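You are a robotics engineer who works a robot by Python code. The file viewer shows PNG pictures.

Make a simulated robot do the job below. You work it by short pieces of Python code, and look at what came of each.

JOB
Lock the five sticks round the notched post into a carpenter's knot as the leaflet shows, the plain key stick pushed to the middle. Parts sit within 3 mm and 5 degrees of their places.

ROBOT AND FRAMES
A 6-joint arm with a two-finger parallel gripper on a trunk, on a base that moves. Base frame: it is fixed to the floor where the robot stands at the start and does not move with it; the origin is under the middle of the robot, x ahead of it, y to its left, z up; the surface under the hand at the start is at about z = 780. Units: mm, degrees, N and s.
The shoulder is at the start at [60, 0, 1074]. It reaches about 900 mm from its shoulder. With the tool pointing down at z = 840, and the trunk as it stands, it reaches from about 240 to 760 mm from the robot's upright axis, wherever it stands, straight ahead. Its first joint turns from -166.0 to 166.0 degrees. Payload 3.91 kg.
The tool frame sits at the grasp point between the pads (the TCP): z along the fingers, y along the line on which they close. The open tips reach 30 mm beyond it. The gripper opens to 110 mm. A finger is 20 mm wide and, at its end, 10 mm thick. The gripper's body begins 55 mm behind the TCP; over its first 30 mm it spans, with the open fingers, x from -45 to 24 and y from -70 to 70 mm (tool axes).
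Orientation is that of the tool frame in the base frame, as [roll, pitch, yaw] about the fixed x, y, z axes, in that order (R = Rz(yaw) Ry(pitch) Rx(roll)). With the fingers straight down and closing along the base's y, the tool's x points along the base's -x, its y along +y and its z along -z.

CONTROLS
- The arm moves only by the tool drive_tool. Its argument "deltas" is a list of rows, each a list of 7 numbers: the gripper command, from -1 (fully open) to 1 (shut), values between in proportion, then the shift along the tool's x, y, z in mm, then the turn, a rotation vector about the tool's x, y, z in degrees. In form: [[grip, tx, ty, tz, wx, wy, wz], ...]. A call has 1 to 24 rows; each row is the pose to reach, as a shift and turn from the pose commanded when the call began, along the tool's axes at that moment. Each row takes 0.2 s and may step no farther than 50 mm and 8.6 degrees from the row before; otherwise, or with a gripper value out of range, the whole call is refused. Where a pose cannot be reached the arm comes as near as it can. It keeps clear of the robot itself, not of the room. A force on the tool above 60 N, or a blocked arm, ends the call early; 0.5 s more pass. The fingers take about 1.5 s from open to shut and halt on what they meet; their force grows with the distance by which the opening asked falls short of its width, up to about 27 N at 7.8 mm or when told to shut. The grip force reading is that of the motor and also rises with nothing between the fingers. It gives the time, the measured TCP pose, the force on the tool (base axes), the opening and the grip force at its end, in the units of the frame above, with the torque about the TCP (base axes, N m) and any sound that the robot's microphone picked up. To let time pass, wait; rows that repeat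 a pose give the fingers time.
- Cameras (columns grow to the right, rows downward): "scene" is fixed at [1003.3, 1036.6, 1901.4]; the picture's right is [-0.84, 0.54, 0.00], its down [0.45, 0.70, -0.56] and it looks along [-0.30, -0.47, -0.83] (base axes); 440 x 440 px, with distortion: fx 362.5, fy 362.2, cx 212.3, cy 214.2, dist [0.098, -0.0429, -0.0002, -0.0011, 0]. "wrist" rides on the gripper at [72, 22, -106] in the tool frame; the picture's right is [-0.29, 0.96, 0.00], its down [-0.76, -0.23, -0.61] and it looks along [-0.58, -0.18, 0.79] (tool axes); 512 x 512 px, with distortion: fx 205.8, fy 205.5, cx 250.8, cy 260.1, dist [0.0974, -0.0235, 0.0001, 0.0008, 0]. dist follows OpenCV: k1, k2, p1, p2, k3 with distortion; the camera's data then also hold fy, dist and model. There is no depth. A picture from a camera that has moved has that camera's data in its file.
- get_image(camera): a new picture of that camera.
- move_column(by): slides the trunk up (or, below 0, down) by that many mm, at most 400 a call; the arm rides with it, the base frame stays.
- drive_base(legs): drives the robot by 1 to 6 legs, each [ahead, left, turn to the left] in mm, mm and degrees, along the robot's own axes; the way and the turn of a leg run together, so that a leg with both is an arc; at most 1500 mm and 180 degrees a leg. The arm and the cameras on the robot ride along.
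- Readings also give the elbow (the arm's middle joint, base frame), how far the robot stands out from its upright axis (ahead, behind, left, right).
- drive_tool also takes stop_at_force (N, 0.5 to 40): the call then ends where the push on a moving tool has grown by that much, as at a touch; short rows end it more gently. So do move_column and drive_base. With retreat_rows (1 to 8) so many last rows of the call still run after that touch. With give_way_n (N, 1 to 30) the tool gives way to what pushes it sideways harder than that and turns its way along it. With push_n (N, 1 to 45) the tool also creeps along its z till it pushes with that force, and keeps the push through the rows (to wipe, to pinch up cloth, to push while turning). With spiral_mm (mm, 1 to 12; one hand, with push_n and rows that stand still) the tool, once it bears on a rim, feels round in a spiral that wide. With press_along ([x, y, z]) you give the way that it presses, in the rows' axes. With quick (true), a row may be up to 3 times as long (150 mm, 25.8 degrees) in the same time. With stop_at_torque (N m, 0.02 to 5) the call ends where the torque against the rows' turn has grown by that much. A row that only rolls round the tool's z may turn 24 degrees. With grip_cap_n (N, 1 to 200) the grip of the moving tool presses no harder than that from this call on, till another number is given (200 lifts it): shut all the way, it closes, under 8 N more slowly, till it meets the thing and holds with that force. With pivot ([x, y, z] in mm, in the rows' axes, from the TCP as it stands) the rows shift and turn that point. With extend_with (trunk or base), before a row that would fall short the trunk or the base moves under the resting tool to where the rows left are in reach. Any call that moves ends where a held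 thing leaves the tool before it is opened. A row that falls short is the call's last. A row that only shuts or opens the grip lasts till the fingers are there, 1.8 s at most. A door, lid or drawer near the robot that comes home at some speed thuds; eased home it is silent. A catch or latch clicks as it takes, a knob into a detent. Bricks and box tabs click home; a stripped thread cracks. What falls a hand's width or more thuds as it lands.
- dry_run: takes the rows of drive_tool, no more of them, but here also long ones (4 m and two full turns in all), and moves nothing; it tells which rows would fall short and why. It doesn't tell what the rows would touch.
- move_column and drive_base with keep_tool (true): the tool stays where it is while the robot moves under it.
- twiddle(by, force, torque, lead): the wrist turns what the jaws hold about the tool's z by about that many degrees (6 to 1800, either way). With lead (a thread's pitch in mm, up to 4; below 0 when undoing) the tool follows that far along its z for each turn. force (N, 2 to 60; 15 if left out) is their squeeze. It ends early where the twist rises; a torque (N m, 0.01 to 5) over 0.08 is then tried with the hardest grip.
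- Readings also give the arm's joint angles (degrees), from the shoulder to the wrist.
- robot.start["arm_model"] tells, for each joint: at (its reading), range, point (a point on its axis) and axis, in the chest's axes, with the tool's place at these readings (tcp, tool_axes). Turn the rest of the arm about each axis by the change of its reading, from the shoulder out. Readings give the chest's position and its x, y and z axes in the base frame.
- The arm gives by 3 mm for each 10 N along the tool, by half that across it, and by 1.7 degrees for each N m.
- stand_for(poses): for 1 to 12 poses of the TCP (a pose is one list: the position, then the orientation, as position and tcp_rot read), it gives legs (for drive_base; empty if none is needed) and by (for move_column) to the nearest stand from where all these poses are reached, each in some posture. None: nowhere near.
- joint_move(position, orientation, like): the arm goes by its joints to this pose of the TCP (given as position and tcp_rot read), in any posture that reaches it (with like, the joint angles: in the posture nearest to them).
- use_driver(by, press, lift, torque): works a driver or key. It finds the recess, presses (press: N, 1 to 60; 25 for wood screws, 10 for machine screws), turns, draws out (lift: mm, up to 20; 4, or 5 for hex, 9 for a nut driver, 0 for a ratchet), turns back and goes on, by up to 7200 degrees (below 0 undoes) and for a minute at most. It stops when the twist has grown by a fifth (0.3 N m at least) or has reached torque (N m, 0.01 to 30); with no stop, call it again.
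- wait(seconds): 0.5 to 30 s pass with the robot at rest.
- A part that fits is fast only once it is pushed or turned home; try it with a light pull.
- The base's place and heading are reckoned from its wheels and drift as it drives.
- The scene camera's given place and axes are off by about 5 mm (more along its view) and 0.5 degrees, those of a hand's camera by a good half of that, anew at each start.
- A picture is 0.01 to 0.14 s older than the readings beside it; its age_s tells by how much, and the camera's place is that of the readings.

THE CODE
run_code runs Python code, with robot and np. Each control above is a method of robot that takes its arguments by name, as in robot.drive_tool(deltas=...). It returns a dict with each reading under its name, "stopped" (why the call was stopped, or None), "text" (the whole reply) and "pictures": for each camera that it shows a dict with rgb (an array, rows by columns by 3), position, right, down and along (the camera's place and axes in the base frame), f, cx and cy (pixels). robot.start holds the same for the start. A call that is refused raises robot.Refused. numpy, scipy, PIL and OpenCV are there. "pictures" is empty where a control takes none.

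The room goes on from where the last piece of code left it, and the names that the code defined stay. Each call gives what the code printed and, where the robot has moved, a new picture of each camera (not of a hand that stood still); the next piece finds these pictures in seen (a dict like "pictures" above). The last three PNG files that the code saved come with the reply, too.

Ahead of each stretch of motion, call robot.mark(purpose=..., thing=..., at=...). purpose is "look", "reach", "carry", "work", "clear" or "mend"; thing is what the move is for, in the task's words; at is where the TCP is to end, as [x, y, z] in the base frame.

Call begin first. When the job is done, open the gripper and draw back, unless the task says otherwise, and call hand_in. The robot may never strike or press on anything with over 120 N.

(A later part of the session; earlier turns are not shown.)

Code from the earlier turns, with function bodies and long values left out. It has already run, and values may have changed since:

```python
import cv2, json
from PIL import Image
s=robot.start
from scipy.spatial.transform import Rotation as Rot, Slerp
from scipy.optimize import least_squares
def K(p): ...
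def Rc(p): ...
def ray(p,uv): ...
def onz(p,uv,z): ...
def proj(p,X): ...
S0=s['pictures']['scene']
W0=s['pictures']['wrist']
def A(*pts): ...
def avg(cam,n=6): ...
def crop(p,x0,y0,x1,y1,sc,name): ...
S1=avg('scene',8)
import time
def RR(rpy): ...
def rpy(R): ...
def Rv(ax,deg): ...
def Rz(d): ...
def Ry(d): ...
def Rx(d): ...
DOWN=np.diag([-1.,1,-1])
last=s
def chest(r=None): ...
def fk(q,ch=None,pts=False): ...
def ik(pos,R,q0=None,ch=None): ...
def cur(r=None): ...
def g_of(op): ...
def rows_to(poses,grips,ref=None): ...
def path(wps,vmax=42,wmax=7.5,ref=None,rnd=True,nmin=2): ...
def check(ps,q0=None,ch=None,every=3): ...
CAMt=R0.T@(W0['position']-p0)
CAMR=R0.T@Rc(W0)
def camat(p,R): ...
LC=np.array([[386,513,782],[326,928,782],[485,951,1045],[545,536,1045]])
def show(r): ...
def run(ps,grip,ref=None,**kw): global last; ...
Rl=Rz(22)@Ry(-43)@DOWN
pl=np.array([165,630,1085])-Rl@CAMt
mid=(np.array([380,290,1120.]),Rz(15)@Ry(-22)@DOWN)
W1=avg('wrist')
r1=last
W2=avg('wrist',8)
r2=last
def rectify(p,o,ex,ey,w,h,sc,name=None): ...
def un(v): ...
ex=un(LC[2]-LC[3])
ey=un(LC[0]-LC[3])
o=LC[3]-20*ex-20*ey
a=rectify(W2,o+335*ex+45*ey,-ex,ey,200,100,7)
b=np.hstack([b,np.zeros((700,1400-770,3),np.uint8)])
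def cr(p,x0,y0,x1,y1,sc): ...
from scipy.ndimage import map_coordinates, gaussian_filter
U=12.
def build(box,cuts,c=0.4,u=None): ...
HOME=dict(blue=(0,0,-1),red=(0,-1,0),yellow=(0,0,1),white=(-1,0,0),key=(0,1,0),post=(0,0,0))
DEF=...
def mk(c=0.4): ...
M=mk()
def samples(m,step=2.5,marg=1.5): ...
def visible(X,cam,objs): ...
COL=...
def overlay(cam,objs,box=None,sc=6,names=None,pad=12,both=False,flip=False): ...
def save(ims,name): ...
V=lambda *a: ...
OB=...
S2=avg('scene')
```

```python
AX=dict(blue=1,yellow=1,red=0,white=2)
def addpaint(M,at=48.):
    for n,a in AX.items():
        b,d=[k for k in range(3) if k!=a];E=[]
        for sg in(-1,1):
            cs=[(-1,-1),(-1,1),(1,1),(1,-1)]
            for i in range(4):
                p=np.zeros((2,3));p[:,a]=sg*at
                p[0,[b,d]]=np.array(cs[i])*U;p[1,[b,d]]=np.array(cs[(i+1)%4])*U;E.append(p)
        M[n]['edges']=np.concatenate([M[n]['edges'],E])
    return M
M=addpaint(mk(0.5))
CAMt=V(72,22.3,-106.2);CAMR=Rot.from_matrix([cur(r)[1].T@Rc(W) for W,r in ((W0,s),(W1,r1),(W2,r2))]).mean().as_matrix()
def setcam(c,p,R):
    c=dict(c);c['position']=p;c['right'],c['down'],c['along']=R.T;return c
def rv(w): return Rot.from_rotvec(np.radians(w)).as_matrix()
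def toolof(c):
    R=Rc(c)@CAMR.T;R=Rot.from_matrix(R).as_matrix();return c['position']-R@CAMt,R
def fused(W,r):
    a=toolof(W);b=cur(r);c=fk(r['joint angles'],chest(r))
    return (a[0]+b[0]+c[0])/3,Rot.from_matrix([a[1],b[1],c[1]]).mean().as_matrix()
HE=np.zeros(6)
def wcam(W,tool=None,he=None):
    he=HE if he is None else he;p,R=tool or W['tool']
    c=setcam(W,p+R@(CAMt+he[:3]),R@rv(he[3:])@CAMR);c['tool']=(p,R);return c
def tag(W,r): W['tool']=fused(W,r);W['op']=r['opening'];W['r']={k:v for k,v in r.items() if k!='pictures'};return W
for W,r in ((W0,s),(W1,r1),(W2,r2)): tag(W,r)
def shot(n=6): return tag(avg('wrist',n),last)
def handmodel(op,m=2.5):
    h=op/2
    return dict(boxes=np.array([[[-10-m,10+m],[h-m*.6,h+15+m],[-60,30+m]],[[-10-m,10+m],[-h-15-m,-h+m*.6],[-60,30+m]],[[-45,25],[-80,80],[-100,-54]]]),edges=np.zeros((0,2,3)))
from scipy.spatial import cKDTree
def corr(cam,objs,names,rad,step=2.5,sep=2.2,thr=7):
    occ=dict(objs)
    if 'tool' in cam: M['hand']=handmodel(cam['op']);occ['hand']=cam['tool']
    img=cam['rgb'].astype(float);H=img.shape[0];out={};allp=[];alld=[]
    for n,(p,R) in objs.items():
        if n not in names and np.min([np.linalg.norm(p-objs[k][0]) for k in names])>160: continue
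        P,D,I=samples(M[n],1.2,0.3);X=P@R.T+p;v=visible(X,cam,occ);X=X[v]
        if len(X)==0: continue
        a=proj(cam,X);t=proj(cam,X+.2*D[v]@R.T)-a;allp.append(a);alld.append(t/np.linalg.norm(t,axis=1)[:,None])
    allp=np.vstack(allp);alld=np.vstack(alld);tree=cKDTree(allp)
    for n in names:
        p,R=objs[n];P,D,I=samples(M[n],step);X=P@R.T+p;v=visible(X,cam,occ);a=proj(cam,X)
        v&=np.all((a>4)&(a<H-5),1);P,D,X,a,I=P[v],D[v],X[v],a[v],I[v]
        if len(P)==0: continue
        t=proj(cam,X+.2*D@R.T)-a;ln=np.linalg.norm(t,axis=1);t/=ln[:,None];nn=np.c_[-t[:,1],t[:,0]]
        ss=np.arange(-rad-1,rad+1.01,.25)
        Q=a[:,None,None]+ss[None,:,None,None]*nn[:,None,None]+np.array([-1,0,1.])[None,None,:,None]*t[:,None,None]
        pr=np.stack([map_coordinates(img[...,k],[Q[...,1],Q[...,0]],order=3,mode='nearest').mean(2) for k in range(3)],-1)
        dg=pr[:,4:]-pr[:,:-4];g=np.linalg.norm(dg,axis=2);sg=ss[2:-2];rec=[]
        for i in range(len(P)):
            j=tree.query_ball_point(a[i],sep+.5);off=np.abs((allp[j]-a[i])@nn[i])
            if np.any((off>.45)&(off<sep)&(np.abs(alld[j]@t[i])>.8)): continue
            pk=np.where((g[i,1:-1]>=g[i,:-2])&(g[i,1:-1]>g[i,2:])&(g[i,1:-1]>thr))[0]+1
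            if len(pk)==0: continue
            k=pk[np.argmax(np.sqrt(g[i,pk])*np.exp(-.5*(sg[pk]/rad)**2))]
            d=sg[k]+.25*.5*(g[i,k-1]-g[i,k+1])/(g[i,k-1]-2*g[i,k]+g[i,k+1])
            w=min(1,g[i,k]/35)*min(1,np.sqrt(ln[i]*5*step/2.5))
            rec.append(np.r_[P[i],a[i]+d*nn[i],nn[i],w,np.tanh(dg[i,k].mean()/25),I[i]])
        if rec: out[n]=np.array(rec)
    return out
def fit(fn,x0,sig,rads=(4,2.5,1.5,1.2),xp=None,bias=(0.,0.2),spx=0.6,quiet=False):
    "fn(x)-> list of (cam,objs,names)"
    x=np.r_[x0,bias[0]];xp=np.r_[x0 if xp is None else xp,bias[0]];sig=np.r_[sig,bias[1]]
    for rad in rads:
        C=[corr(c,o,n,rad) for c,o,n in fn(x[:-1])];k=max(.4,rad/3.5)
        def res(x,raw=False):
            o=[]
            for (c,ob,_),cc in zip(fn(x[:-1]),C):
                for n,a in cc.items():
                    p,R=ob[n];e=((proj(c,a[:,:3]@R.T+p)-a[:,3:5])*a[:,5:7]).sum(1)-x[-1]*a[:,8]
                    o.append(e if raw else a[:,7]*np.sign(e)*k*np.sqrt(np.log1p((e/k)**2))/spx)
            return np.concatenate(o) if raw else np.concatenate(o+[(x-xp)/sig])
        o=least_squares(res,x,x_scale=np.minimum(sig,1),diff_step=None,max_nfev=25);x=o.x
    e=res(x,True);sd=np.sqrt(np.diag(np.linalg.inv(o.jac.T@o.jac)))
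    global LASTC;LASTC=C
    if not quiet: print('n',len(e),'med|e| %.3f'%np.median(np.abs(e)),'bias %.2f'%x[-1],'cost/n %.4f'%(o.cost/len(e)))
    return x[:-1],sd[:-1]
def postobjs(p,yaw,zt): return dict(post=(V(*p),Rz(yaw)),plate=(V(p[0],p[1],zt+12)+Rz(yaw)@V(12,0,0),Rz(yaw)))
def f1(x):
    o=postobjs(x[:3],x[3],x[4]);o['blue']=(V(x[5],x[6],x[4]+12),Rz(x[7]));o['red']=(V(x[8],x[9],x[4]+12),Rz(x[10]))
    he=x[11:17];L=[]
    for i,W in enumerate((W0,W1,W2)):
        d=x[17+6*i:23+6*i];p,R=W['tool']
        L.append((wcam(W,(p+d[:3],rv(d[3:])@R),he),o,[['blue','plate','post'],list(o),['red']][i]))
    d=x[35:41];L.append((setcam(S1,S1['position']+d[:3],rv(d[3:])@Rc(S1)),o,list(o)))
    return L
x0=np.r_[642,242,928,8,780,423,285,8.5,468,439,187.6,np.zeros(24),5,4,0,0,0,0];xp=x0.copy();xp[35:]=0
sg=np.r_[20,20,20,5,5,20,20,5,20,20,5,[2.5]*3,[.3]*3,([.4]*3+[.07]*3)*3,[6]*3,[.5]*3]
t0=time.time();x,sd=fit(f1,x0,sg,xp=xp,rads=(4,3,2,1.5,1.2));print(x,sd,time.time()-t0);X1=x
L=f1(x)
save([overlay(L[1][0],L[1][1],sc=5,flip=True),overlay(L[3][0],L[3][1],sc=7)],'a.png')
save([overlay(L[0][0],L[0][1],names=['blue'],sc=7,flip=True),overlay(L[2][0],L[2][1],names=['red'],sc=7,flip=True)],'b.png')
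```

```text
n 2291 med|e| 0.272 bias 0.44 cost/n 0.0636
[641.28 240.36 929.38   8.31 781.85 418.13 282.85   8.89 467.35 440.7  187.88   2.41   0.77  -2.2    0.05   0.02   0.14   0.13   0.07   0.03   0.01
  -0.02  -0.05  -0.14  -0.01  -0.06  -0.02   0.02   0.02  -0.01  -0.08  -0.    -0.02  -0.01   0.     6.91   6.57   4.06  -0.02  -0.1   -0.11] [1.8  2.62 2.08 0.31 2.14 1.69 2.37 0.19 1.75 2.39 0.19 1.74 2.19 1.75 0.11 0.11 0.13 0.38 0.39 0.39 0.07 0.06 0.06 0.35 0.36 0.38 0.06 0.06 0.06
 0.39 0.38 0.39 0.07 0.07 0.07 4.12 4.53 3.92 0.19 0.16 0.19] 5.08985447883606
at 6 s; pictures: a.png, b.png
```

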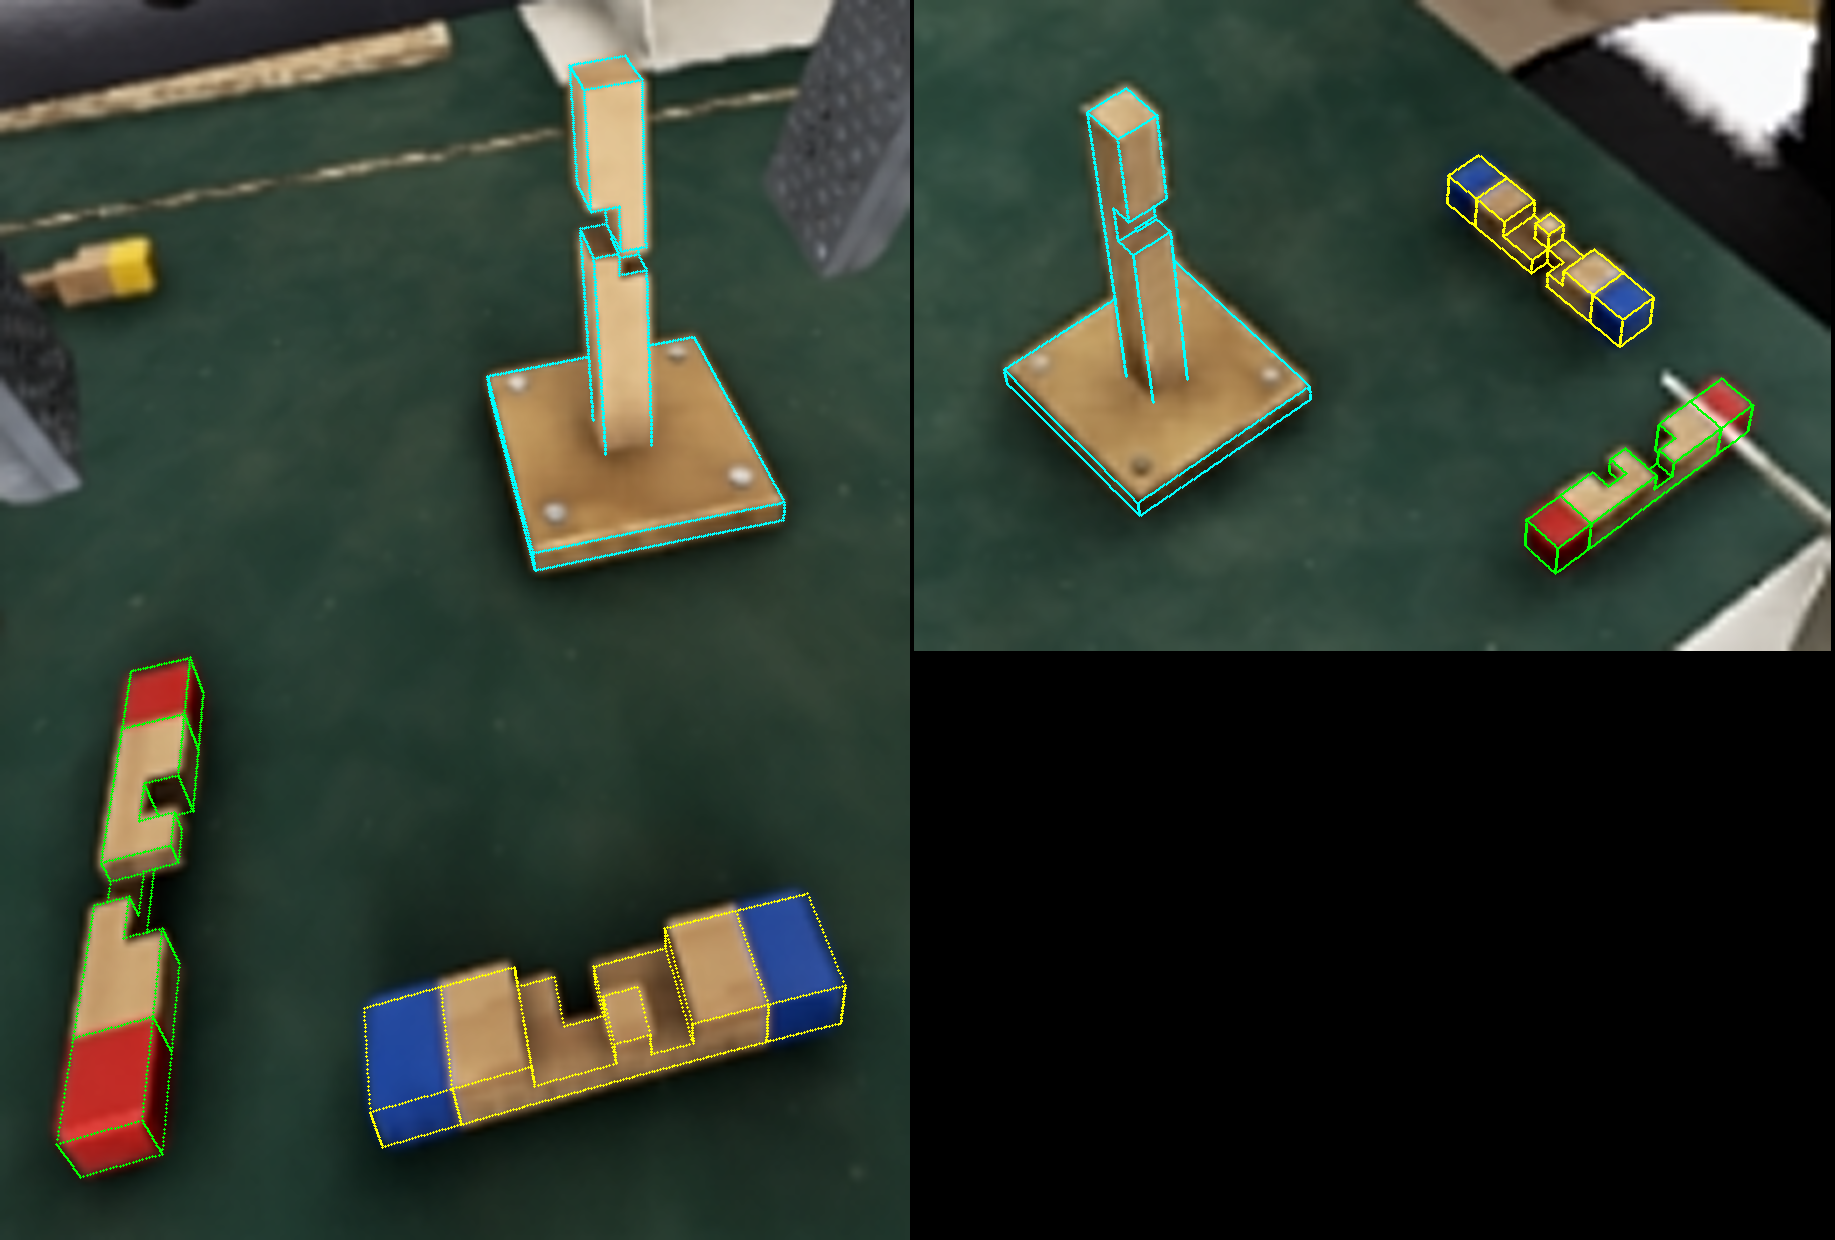

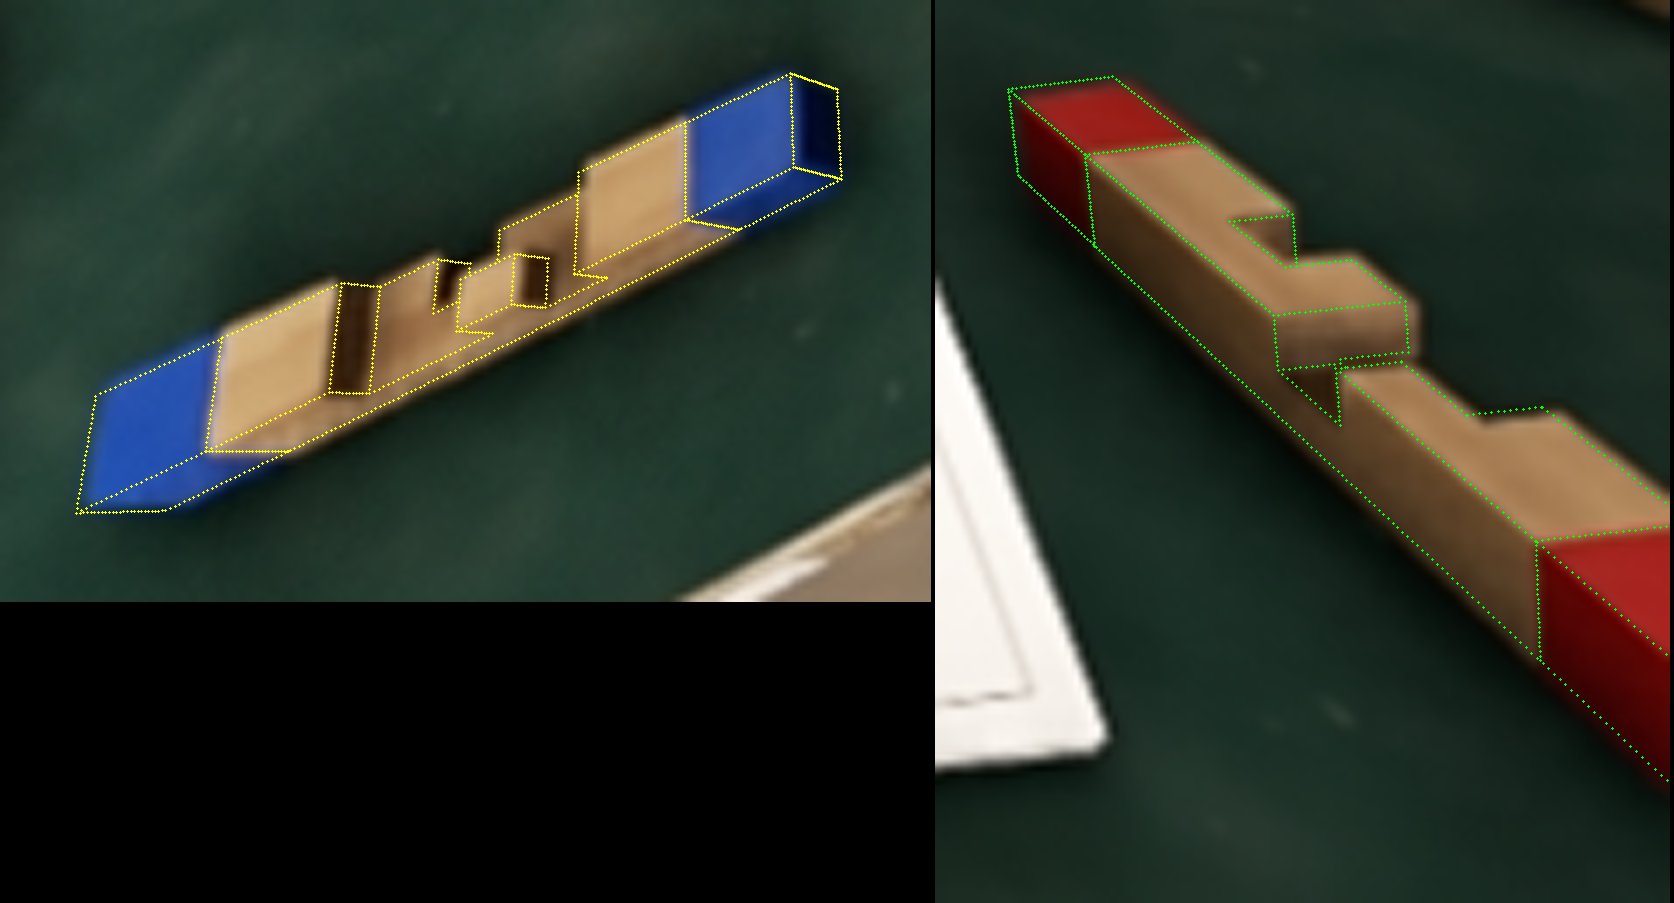

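```python
GAM=2.2
def corr(cam,objs,names,rad,step=2.5,sep=2.2,thr=7,wf=None):
    occ=dict(objs)
    if 'tool' in cam: M['hand']=handmodel(cam['op']);occ['hand']=cam['tool']
    img=cam['rgb'].astype(float);H=img.shape[0];out={};allp=[];alld=[]
    lin=(img/255)**GAM
    for n,(p,R) in objs.items():
        if n not in names and np.min([np.linalg.norm(p-objs[k][0]) for k in names])>160: continue
        P,D,I=samples(M[n],1.2,0.3);X=P@R.T+p;v=visible(X,cam,occ);X=X[v]
        if len(X)==0: continue
        a=proj(cam,X);t=proj(cam,X+.2*D[v]@R.T)-a;allp.append(a);alld.append(t/np.linalg.norm(t,axis=1)[:,None])
    if not allp: return out
    allp=np.vstack(allp);alld=np.vstack(alld);tree=cKDTree(allp)
    for n in names:
        p,R=objs[n];P,D,I=samples(M[n],step);X=P@R.T+p;v=visible(X,cam,occ)
        if wf: X=wf(n,P)@R.T+p
        a=proj(cam,X)
        v&=np.all((a>4)&(a<H-5),1);P,D,X,a,I=P[v],D[v],X[v],a[v],I[v]
        if len(P)==0: continue
        t=proj(cam,X+.2*D@R.T)-a;ln=np.linalg.norm(t,axis=1);t/=ln[:,None];nn=np.c_[-t[:,1],t[:,0]]
        ss=np.arange(-rad-2,rad+2.01,.25)
        Q=a[:,None,None]+ss[None,:,None,None]*nn[:,None,None]+np.array([-1,0,1.])[None,None,:,None]*t[:,None,None]
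        pl_=np.stack([map_coordinates(lin[...,k],[Q[...,1],Q[...,0]],order=3,mode='nearest').mean(2) for k in range(3)],-1)
        pr=255*np.clip(pl_,1e-3,None)**(1/GAM)
        dg=pr[:,4:]-pr[:,:-4];gg=np.linalg.norm(dg,axis=2);g=np.linalg.norm(pl_[:,4:]-pl_[:,:-4],axis=2);sg=ss[2:-2];rec=[]
        for i in range(len(P)):
            j=tree.query_ball_point(a[i],sep+.5);off=(allp[j]-a[i])@nn[i];off=off[np.abs(alld[j]@t[i])>.8]
            if len(off) and np.ptp(off)>.6: continue
            pk=np.where((g[i,1:-1]>=g[i,:-2])&(g[i,1:-1]>g[i,2:])&(gg[i,1:-1]>thr)&(np.abs(sg[1:-1])<=rad+.3))[0]+1
            if len(pk)==0: continue
            k=pk[np.argmax(np.sqrt(g[i,pk])*np.exp(-.5*(sg[pk]/rad)**2))]
            d=sg[k]+.25*.5*(g[i,k-1]-g[i,k+1])/(g[i,k-1]-2*g[i,k]+g[i,k+1])
            w=min(1,gg[i,k]/35)*min(1,np.sqrt(ln[i]*5*step/2.5))
            rec.append(np.r_[P[i],a[i]+d*nn[i],nn[i],w,np.tanh(dg[i,k].mean()/25),I[i]])
        if rec: out[n]=np.array(rec)
    return out
def fit(fn,x0,sig,rads=(4,2.5,1.5,1.2),xp=None,bias=(0.,0.2),spx=0.6,quiet=False,warp=None):
    x=np.r_[x0,bias[0]];xp=np.r_[x0 if xp is None else xp,bias[0]];sig=np.r_[sig,bias[1]]
    for rad in rads:
        C=[corr(c,o,n,rad,wf=warp and (lambda n,P:warp(x[:-1],n,P))) for c,o,n in fn(x[:-1])];k=max(.4,rad/3.5)
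        def res(x,raw=False):
            o=[]
            for (c,ob,_),cc in zip(fn(x[:-1]),C):
                for n,a in cc.items():
                    P=warp(x[:-1],n,a[:,:3]) if warp else a[:,:3]
                    p,R=ob[n];e=((proj(c,P@R.T+p)-a[:,3:5])*a[:,5:7]).sum(1)-x[-1]*a[:,8]
                    o.append(e if raw else a[:,7]*np.sign(e)*k*np.sqrt(np.log1p((e/k)**2))/spx)
            return np.concatenate(o) if raw else np.concatenate(o+[(x-xp)/sig])
        o=least_squares(res,x,x_scale=np.minimum(sig,1),max_nfev=25);x=o.x
    e=res(x,True);sd=np.sqrt(np.diag(np.linalg.inv(o.jac.T@o.jac)))
    global LASTC;LASTC=C
    if not quiet: print('n',len(e),'med|e| %.3f'%np.median(np.abs(e)),'bias %.2f'%x[-1],'cost/n %.4f'%(o.cost/len(e)))
    return x[:-1],sd[:-1]
def warp(x,n,P):
    u,c,w,Lh,pa,ph,pt=x[-7:]
    k=np.round(P/12);r=P-12*k;Q=P*u/12;z=np.abs(r)<1e-3;cl=np.abs(np.abs(r)-.5)<1e-3
    if n=='plate':
        Q=P*ph/60;Q[:,2]=(P[:,2]+12)*pt/12-12;return Q
    Q=np.where(cl,k*u+np.sign(r)*c,Q)
    a=AX.get(n,2 if n=='post' else 0)
    for b in range(3):
        if b==a:
            s_=np.abs(P[:,b]);Q[:,b]=np.where(s_>25,np.sign(P[:,b])*np.interp(s_,[24,48,72,200],[2*u,pa,Lh,200]),Q[:,b])
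        else:
            o=1 if (n=='post' and b==0) else 0
            Q[:,b]=np.where(z[:,b],o*u+(k[:,b]-o)*w,Q[:,b])
    return Q
for GAM in (1.0,2.2):
    d0=V(12,.5,12,72,48,60,12)
    x,sd=fit(f1,np.r_[X1,d0],np.r_[sg,[2]*7],xp=np.r_[xp,d0],rads=(2,1.5,1.2),warp=warp);print(x[:17],x[35:41],'\n',x[-7:],sd[-7:])
```

```text
n 2246 med|e| 0.119 bias 0.13 cost/n 0.0222
[639.66 240.75 929.7    8.14 780.94 418.39 283.34   8.78 467.   440.67 188.03   1.98   0.95  -2.07   0.01   0.1    0.16] [ 4.45  5.12  2.59  0.04 -0.1  -0.02] 
 [12.98  0.16 12.83 71.16 48.02 59.9  14.09] [0.08 0.12 0.07 0.22 0.17 0.3  0.45]
n 2192 med|e| 0.133 bias -0.00 cost/n 0.0238
[639.42 240.88 929.4    8.19 780.62 418.38 283.66   8.73 467.17 441.03 188.04   1.44   0.93  -1.76  -0.03   0.18   0.19] [ 3.75  3.91  2.45  0.12 -0.1   0.01] 
 [12.99  0.28 12.59 70.82 47.84 59.48 13.5 ] [0.08 0.13 0.07 0.23 0.17 0.3  0.46]
at 6 s; pictures: none, as the robot has not moved
```

```python
U=13.;CL=0.3;LH=71.1;GAM=1.8
def mk(c=CL,at=47.9):
    M={}
    for n,(b,k) in DEF.items():
        h=np.array(HOME[n])[:,None];b=np.array(b,float)-h
        b=np.where(np.abs(b)==6,np.sign(b)*LH/U,b+np.array([c,-c])/U)
        if n=='post': b[2,0]=-134.5/U
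        M[n]=build(b,[np.array(x)-h for x in k],c)
    M['plate']=build(np.array([(-59.7,59.7),(-59.7,59.7),(-12,2)])/U,[])
    for n,a in AX.items():
        b,d=[k for k in range(3) if k!=a];E=[]
        for sg in(-1,1):
            cs=[(-1,-1),(-1,1),(1,1),(1,-1)]
            for i in range(4):
                p=np.zeros((2,3));p[:,a]=sg*at
                p[0,[b,d]]=np.array(cs[i])*(U-c);p[1,[b,d]]=np.array(cs[(i+1)%4])*(U-c);E.append(p)
        M[n]['edges']=np.concatenate([M[n]['edges'],E])
    return M
M=mk();HW=U-CL
def f1(x):
    o=postobjs(x[:3],x[3],x[4]);o['blue']=(V(x[5],x[6],x[4]+HW),Rz(x[7]));o['red']=(V(x[8],x[9],x[4]+HW),Rz(x[10]))
    he=x[11:17];L=[]
    for i,W in enumerate((W0,W1,W2)):
        d=x[17+6*i:23+6*i];p,R=W['tool']
        L.append((wcam(W,(p+d[:3],rv(d[3:])@R),he),o,[['blue','plate','post'],list(o),['red']][i]))
    d=x[35:41];L.append((setcam(S1,S1['position']+d[:3],rv(d[3:])@Rc(S1)),o,list(o)))
    return L
X1,sd=fit(f1,x[:41],sg,xp=xp,rads=(2,1.5,1.2));print(X1[:17],X1[35:],sd[:17])
HE=X1[11:17].copy();SE=X1[35:41].copy()
def scam(S): return setcam(S,S0['position']+SE[:3],rv(SE[3:])@Rc(S0))
L=f1(X1);OB.update(L[0][1]);ZT=X1[4]
def fitflat(cam,n,rads=(4,2.5,1.5,1.2),sz=.3,d0=(0,0,0)):
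    p,R=OB[n];p=p+d0
    def f(x):
        o=dict(OB);o[n]=(p+x[:3],Rz(x[3])@R);return [(cam,o,[n])]
    x,sd=fit(f,np.zeros(4),[15,15,sz,6],rads=rads);o=f(x)[0][1][n];print(n,o[0],rpy(o[1]),'d',x,sd);return o
for n in('yellow','white','key'):
    OB[n][0][2]=ZT+HW;OB[n]=fitflat(scam(S1),n,(2,1.5,1.2),d0=V(6,5,0))
def tri(cams,uvs):
    A_=np.zeros((3,3));b=np.zeros(3)
    for c,uv in zip(cams,uvs):
        d=ray(c,uv)[0];P=np.eye(3)-np.outer(d,d);A_+=P;b+=P@c['position']
    return np.linalg.solve(A_,b)
print('leaflet bottom',onz(wcam(W2),[(81,77),(415,29)],782),onz(wcam(W1),[(379.5,60),(346,172)],782))
d=ray(wcam(W1),[(379.5,60),(408,240)]);nrm=np.cross(*d);c=scam(S1);dd=ray(c,A((486,280)))[0]
print('top corner',c['position']+dd*((wcam(W1)['position']-c['position'])@nrm)/(dd@nrm))
save([overlay(L[1][0],OB,names=['post','plate','blue','red','yellow'],sc=5,flip=True),overlay(L[2][0],OB,names=['red'],sc=7,flip=True)],'a.png')
```

```text
n 2258 med|e| 0.135 bias 0.02 cost/n 0.0242
[640.4  240.42 928.76   8.16 779.27 418.8  283.32   8.7  467.69 440.78 188.     1.35   0.63  -1.44  -0.03   0.18   0.23] [ 4.58  5.03  3.69  0.13 -0.1   0.07] [1.72 2.57 2.01 0.29 2.05 1.62 2.34 0.16 1.68 2.37 0.18 1.7  2.17 1.72 0.11 0.11 0.12]
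n 88 med|e| 0.052 bias -0.03 cost/n 0.0036
yellow [841.56 611.86 791.97] [-180.      0.   -172.27] d [ 0.56  0.36 -0.    0.13] [0.75 0.68 0.3  0.73]
n 110 med|e| 0.079 bias -0.04 cost/n 0.0087
white [744.79 737.4  791.98] [90.    0.   74.24] d [-0.61  0.9   0.    0.74] [0.69 0.6  0.3  0.62]
n 205 med|e| 0.143 bias -0.01 cost/n 0.0150
key [720.12 953.97 791.97] [0.   0.   8.83] d [ 0.12  1.47 -0.    0.43] [1.   0.27 0.3  0.32]
leaflet bottom [[402.26 520.46 782.  ]
 [343.8  942.02 782.  ]] [[401.6  523.22 782.  ]
 [591.09 549.16 782.  ]]
top corner [ 549.18  540.83 1042.5 ]
at 6 s; pictures: a.png
```

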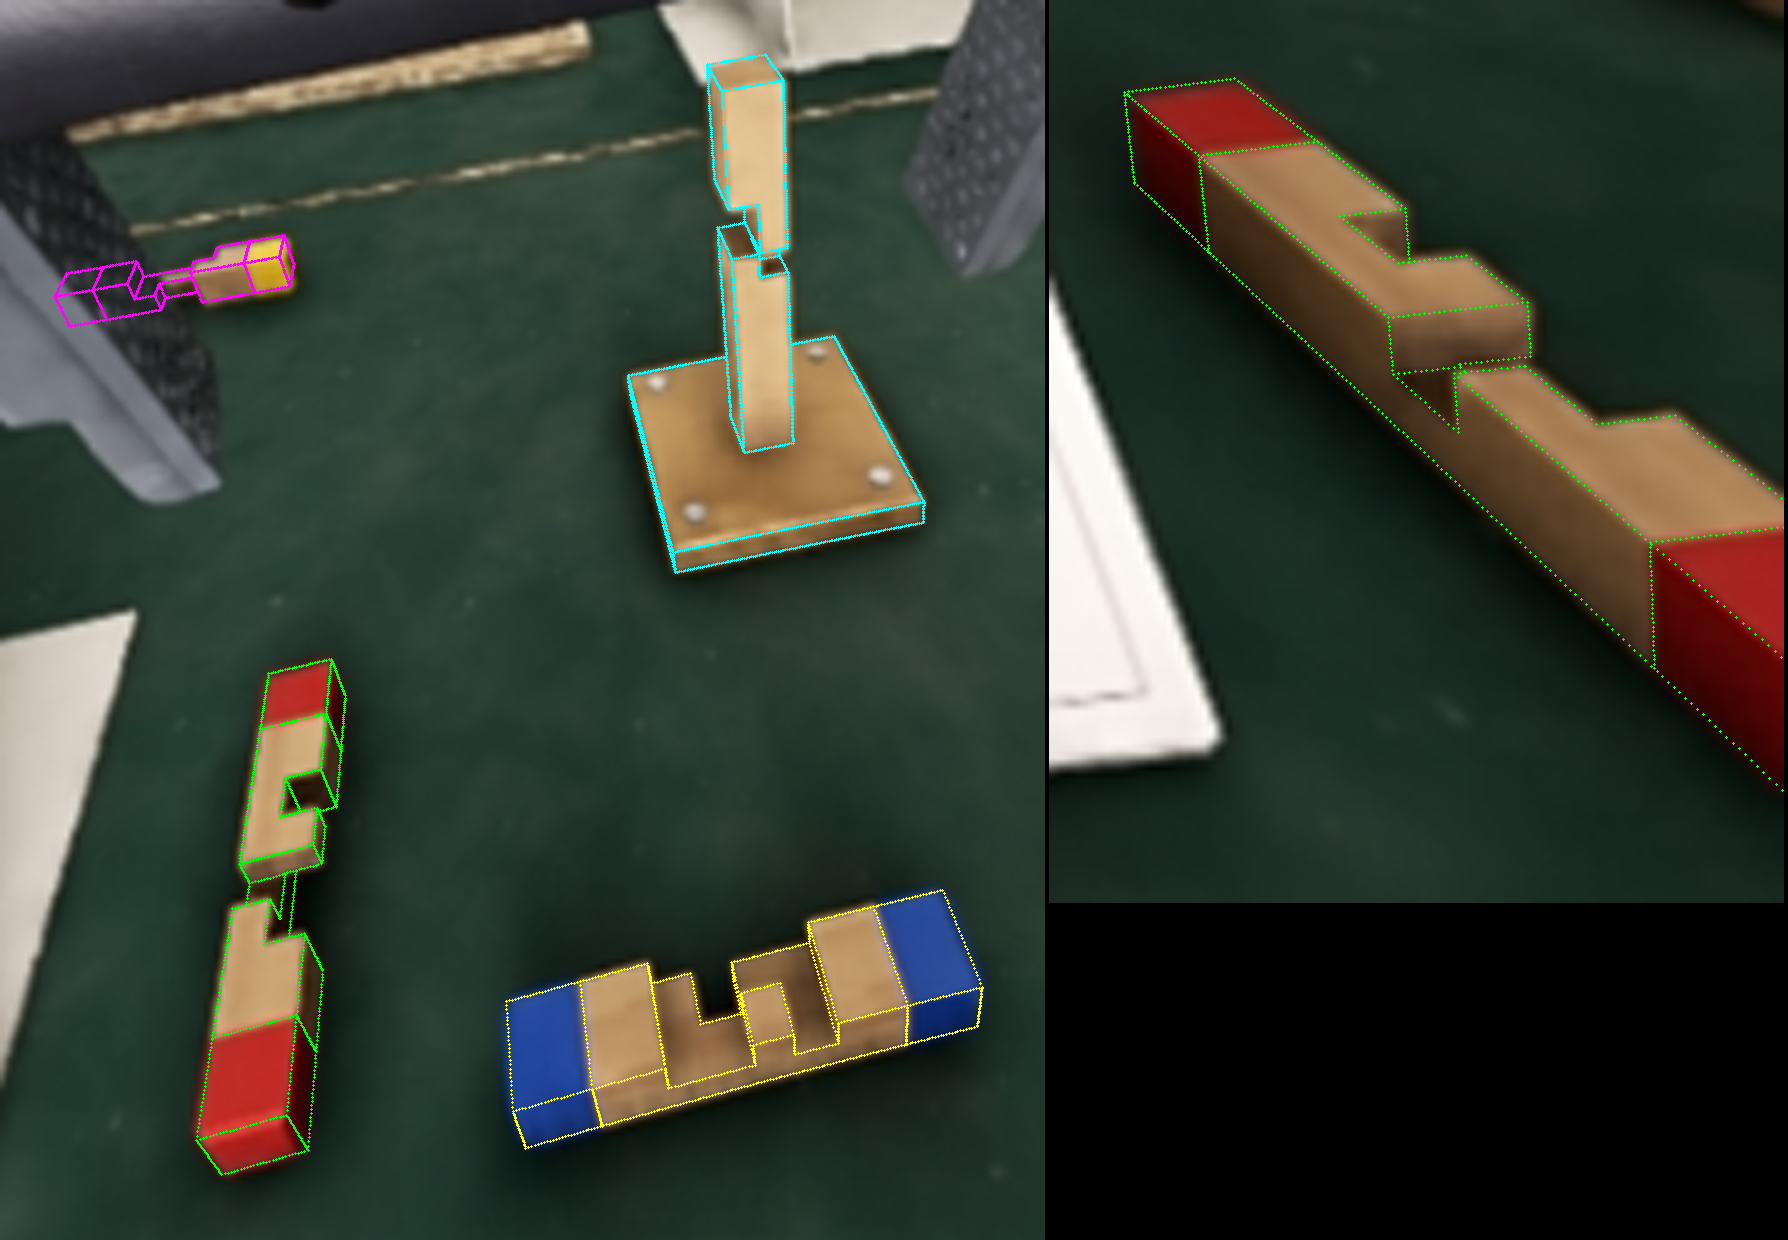

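```python
def grasp(e,n,th,s_,h,side=1):
    e=V(*e);n=V(*n);c,sn=np.cos(np.radians(th)),np.sin(np.radians(th))
    z=-(n*c+e*sn);x=side*(-e*c+n*sn);R=np.array([x,np.cross(z,x),z]).T
    return e*s_+n*h-30*z,R
def mul(a,b): return a[0]+a[1]@b[0],a[1]@b[1]
def inv(a): return -a[1].T@a[0],a[1].T
def sh(a,d): return a[0]+V(*d),a[1]
def back(a,d): return a[0]-d*a[1][:,2],a[1]
def now():
    W=robot.get_image(camera='wrist')['pictures']['wrist'];return fused(W,last)
def ramp(a,b,n,f0=0,f1=1): return list(np.interp(np.arange(1,n+1)/n,[f0,f1],[g_of(a),g_of(b)]))
GB=grasp((0,-1,0),(0,0,1),40,36,-3.0)
tg=mul(OB['blue'],GB);pre=sh(back(tg,35),(0,0,25))
ref=now()
ps=path([(V(370,400,1020),Slerp([0,1],Rot.from_matrix([ref[1],pre[1]]))(.55).as_matrix()),pre],ref=ref);check(ps)
print(len(ps),robot.dry_run(deltas=rows_to(ps,[-1]*len(ps),ref))['text'])
robot.mark(purpose='reach',thing='blue stick',at=tg[0].tolist())
run(ps,ramp(110,56,len(ps),.2,.9),ref=ref)
W3=shot();print(pre[0],W3['tool'][0])
save(overlay(wcam(W3),OB,box=np.array([60,0,460,300]),sc=4),'a.png')
```

```text
0 [ 291.  647. 1054.] [-80.  55.   0.  47. -41.  60.  76.] 0.0 elbow [ 108.  278. 1307.] wrist [ 164.  596. 1207.]
3 [ 315.  572. 1044.] [-74.  45.   0.  63. -31.  53.  86.] 0.0 elbow [ 127.  230. 1351.] wrist [ 214.  527. 1216.]
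6 [ 341.  491. 1033.] [-64.  37.   0.  77. -16.  45.  89.] 0.0 elbow [ 144.  176. 1384.] wrist [ 273.  441. 1219.]
9 [ 367.  410. 1019.] [-52.  31.   0.  89.   5.  40.  81.] 0.0 elbow [ 159.  128. 1402.] wrist [ 331.  347. 1211.]
12 [391. 334. 967.] [-37.  33.   0.  98.  31.  36.  64.] 0.0 elbow [ 197.  107. 1396.] wrist [ 384.  249. 1153.]
15 [414. 259. 906.] [-22.  42.   0. 102.  54.  41.  46.] 0.0 elbow [ 263.   83. 1366.] wrist [ 427.  148. 1078.]
18 [431. 206. 864.] [-11.  50.   0. 101.  61.  47.  41.] 0.0 elbow [ 316.   51. 1329.] wrist [ 450.   76. 1021.]
19 every row is in reach
t 10.7 pos [433.3, 207.3, 862.8] rot [179.9, -40.2, 99.0] F [-0.2, 0.3, -0.3] T [-0.02, 0.06, 0.03] op 56.6 gf 0.1 stop None q [-10.9, 50.6, 0.0, 100.3, 61.5, 47.2, 41.2] chest [0.5, 1.0, 1073.3] []
[430.56 206.43 863.76] [433.17 207.52 862.8 ]
at 11 s; pictures: scene, wrist, a.png
```

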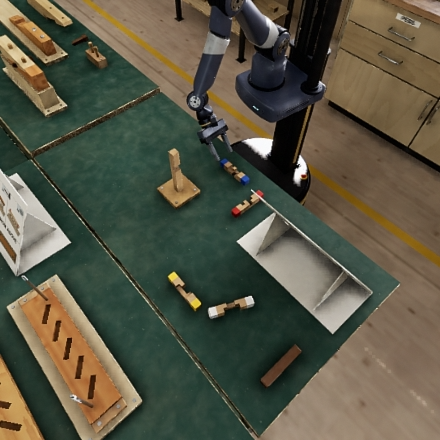

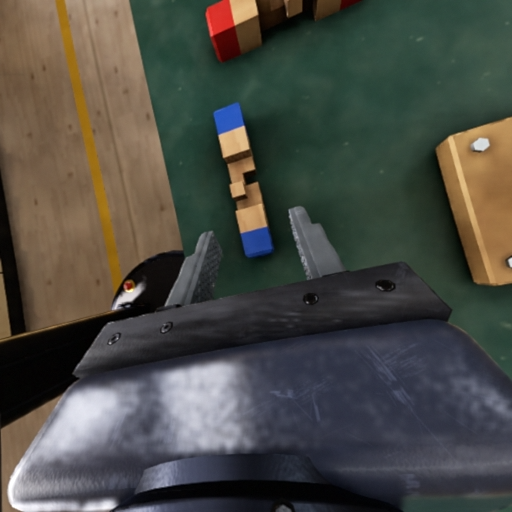

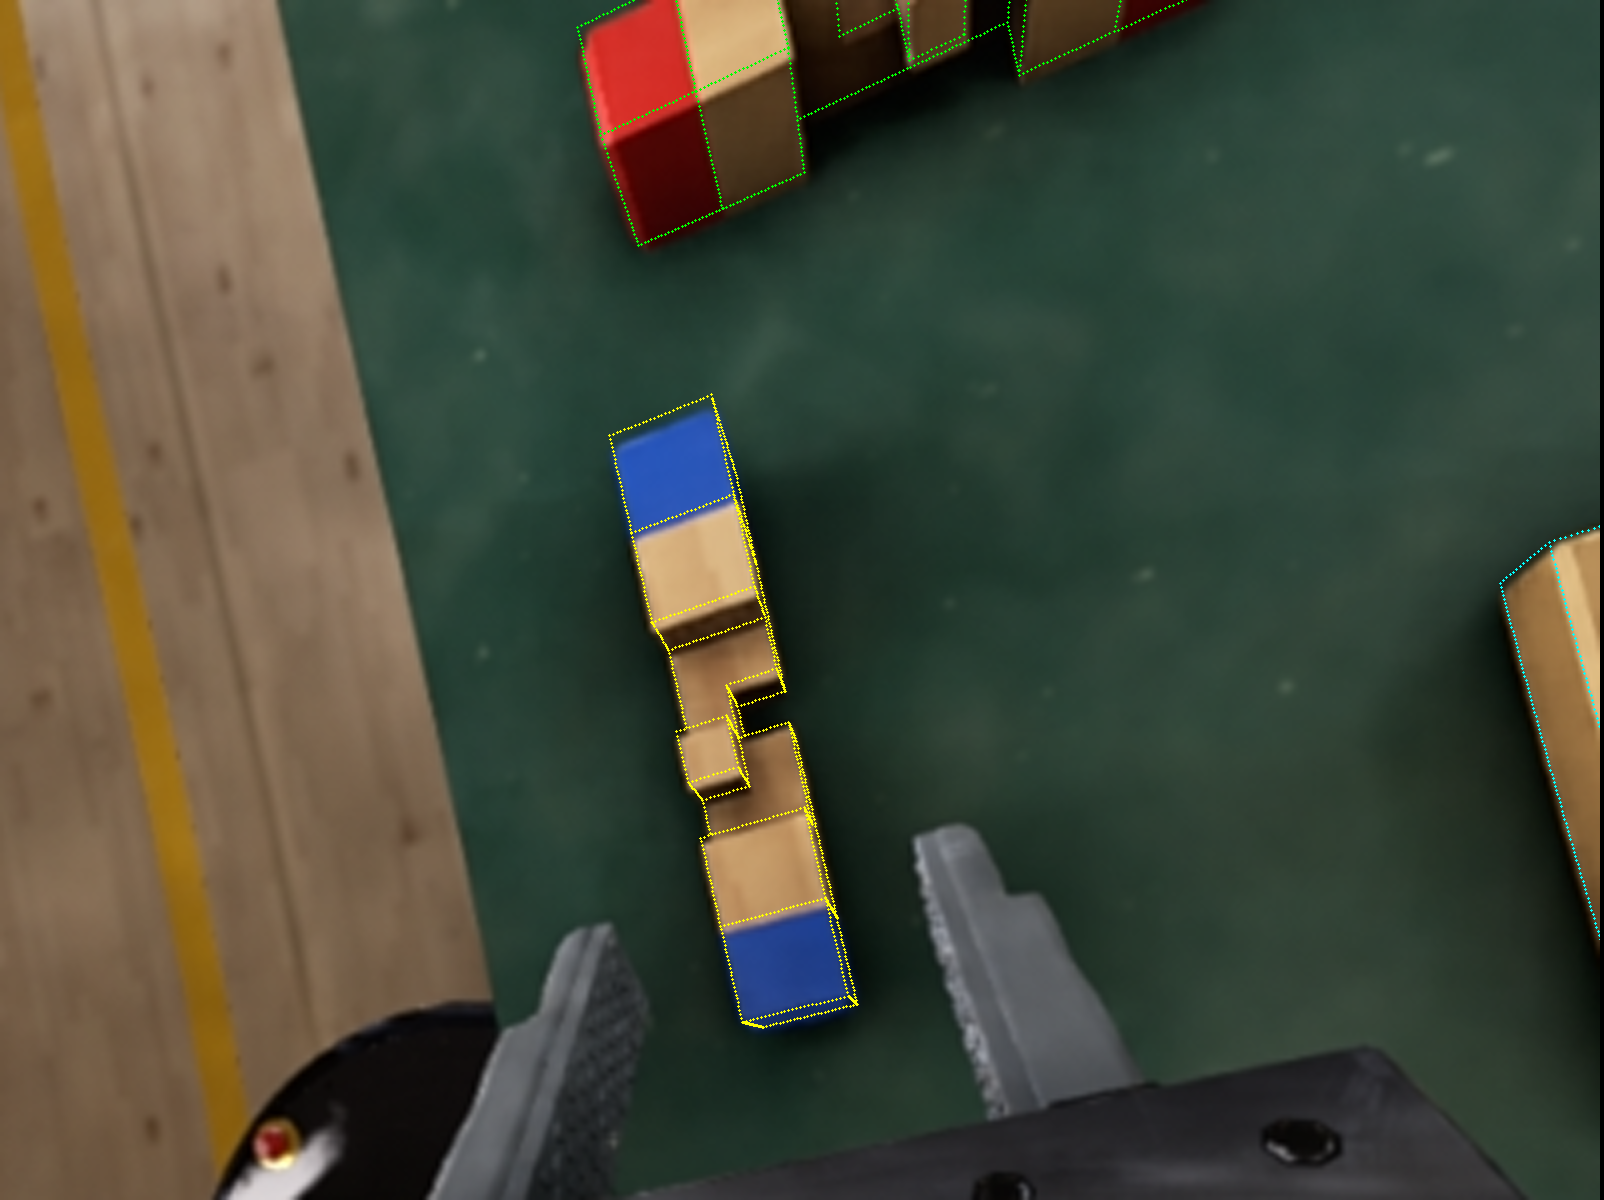

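```python
VIEWS=[(W0,['blue','plate','post']),(W1,['blue','red','plate','post']),(W2,['red']),(W3,['blue','red'])]
def f2(x):
    o=postobjs(x[:3],x[3],x[4]);o['blue']=(V(x[5],x[6],x[4]+HW),Rz(x[7]));o['red']=(V(x[8],x[9],x[4]+HW),Rz(x[10]))
    he=x[11:17];d=x[17:23];L=[(setcam(S1,S1['position']+d[:3],rv(d[3:])@Rc(S1)),o,list(o))]
    for i,(W,ns) in enumerate(VIEWS):
        d=x[23+6*i:29+6*i];p,R=W['tool']
        L.append((wcam(W,(p+d[:3],rv(d[3:])@R),he),o,ns))
    return L
nv=len(VIEWS)
x0=np.r_[X1[:17],SE,np.zeros(6*nv)];xp=x0.copy();xp[11:]=0;xp[4]=780
sg=np.r_[20,20,20,5,3,20,20,5,20,20,5,[2.5]*3,[.3]*3,[6]*3,[.5]*3,([.4]*3+[.07]*3)*nv]
X2,sd=fit(f2,x0,sg,xp=xp,rads=(4,2.5,1.5,1.2));print(X2[:23],'\n',sd[:23],'\n',X2[23:].reshape(-1,6))
L=f2(X2);HE=X2[11:17].copy();SE=X2[17:23].copy();OB.update(L[0][1]);ZT=X2[4]
save(overlay(L[-1][0],OB,names=['blue'],sc=8,both=True),'a.png')
M['fing']=build(np.array([(-10,10),(-38.3,38.3),(-55,30)])/U,[np.array([(-20,20),(-28.3,28.3),(-60,40)])/U],0)
save(overlay(L[-1][0],dict(fing=L[-1][0]['tool']),box=np.array([150,190,360,320]),sc=7),'b.png')
```

```text
n 2524 med|e| 0.131 bias 0.04 cost/n 0.0269
[639.98 239.27 928.42   8.13 778.88 418.29 282.34   8.7  467.36 439.71 187.93   2.09   0.24  -1.35   0.04   0.18   0.26   4.59   4.36   3.41   0.1
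  -0.1    0.04] 
 [0.82 0.96 1.39 0.28 1.33 0.69 1.01 0.11 0.81 1.04 0.14 0.68 0.89 1.45 0.08 0.09 0.09 3.89 4.17 3.57 0.18 0.15 0.17] 
 [[ 0.11  0.05  0.15  0.03 -0.   -0.04]
 [-0.11 -0.18 -0.24 -0.02  0.05  0.02]
 [-0.04  0.05  0.13 -0.   -0.04 -0.01]
 [ 0.02  0.05 -0.04 -0.    0.    0.01]]
at 11 s; pictures: a.png, b.png
```

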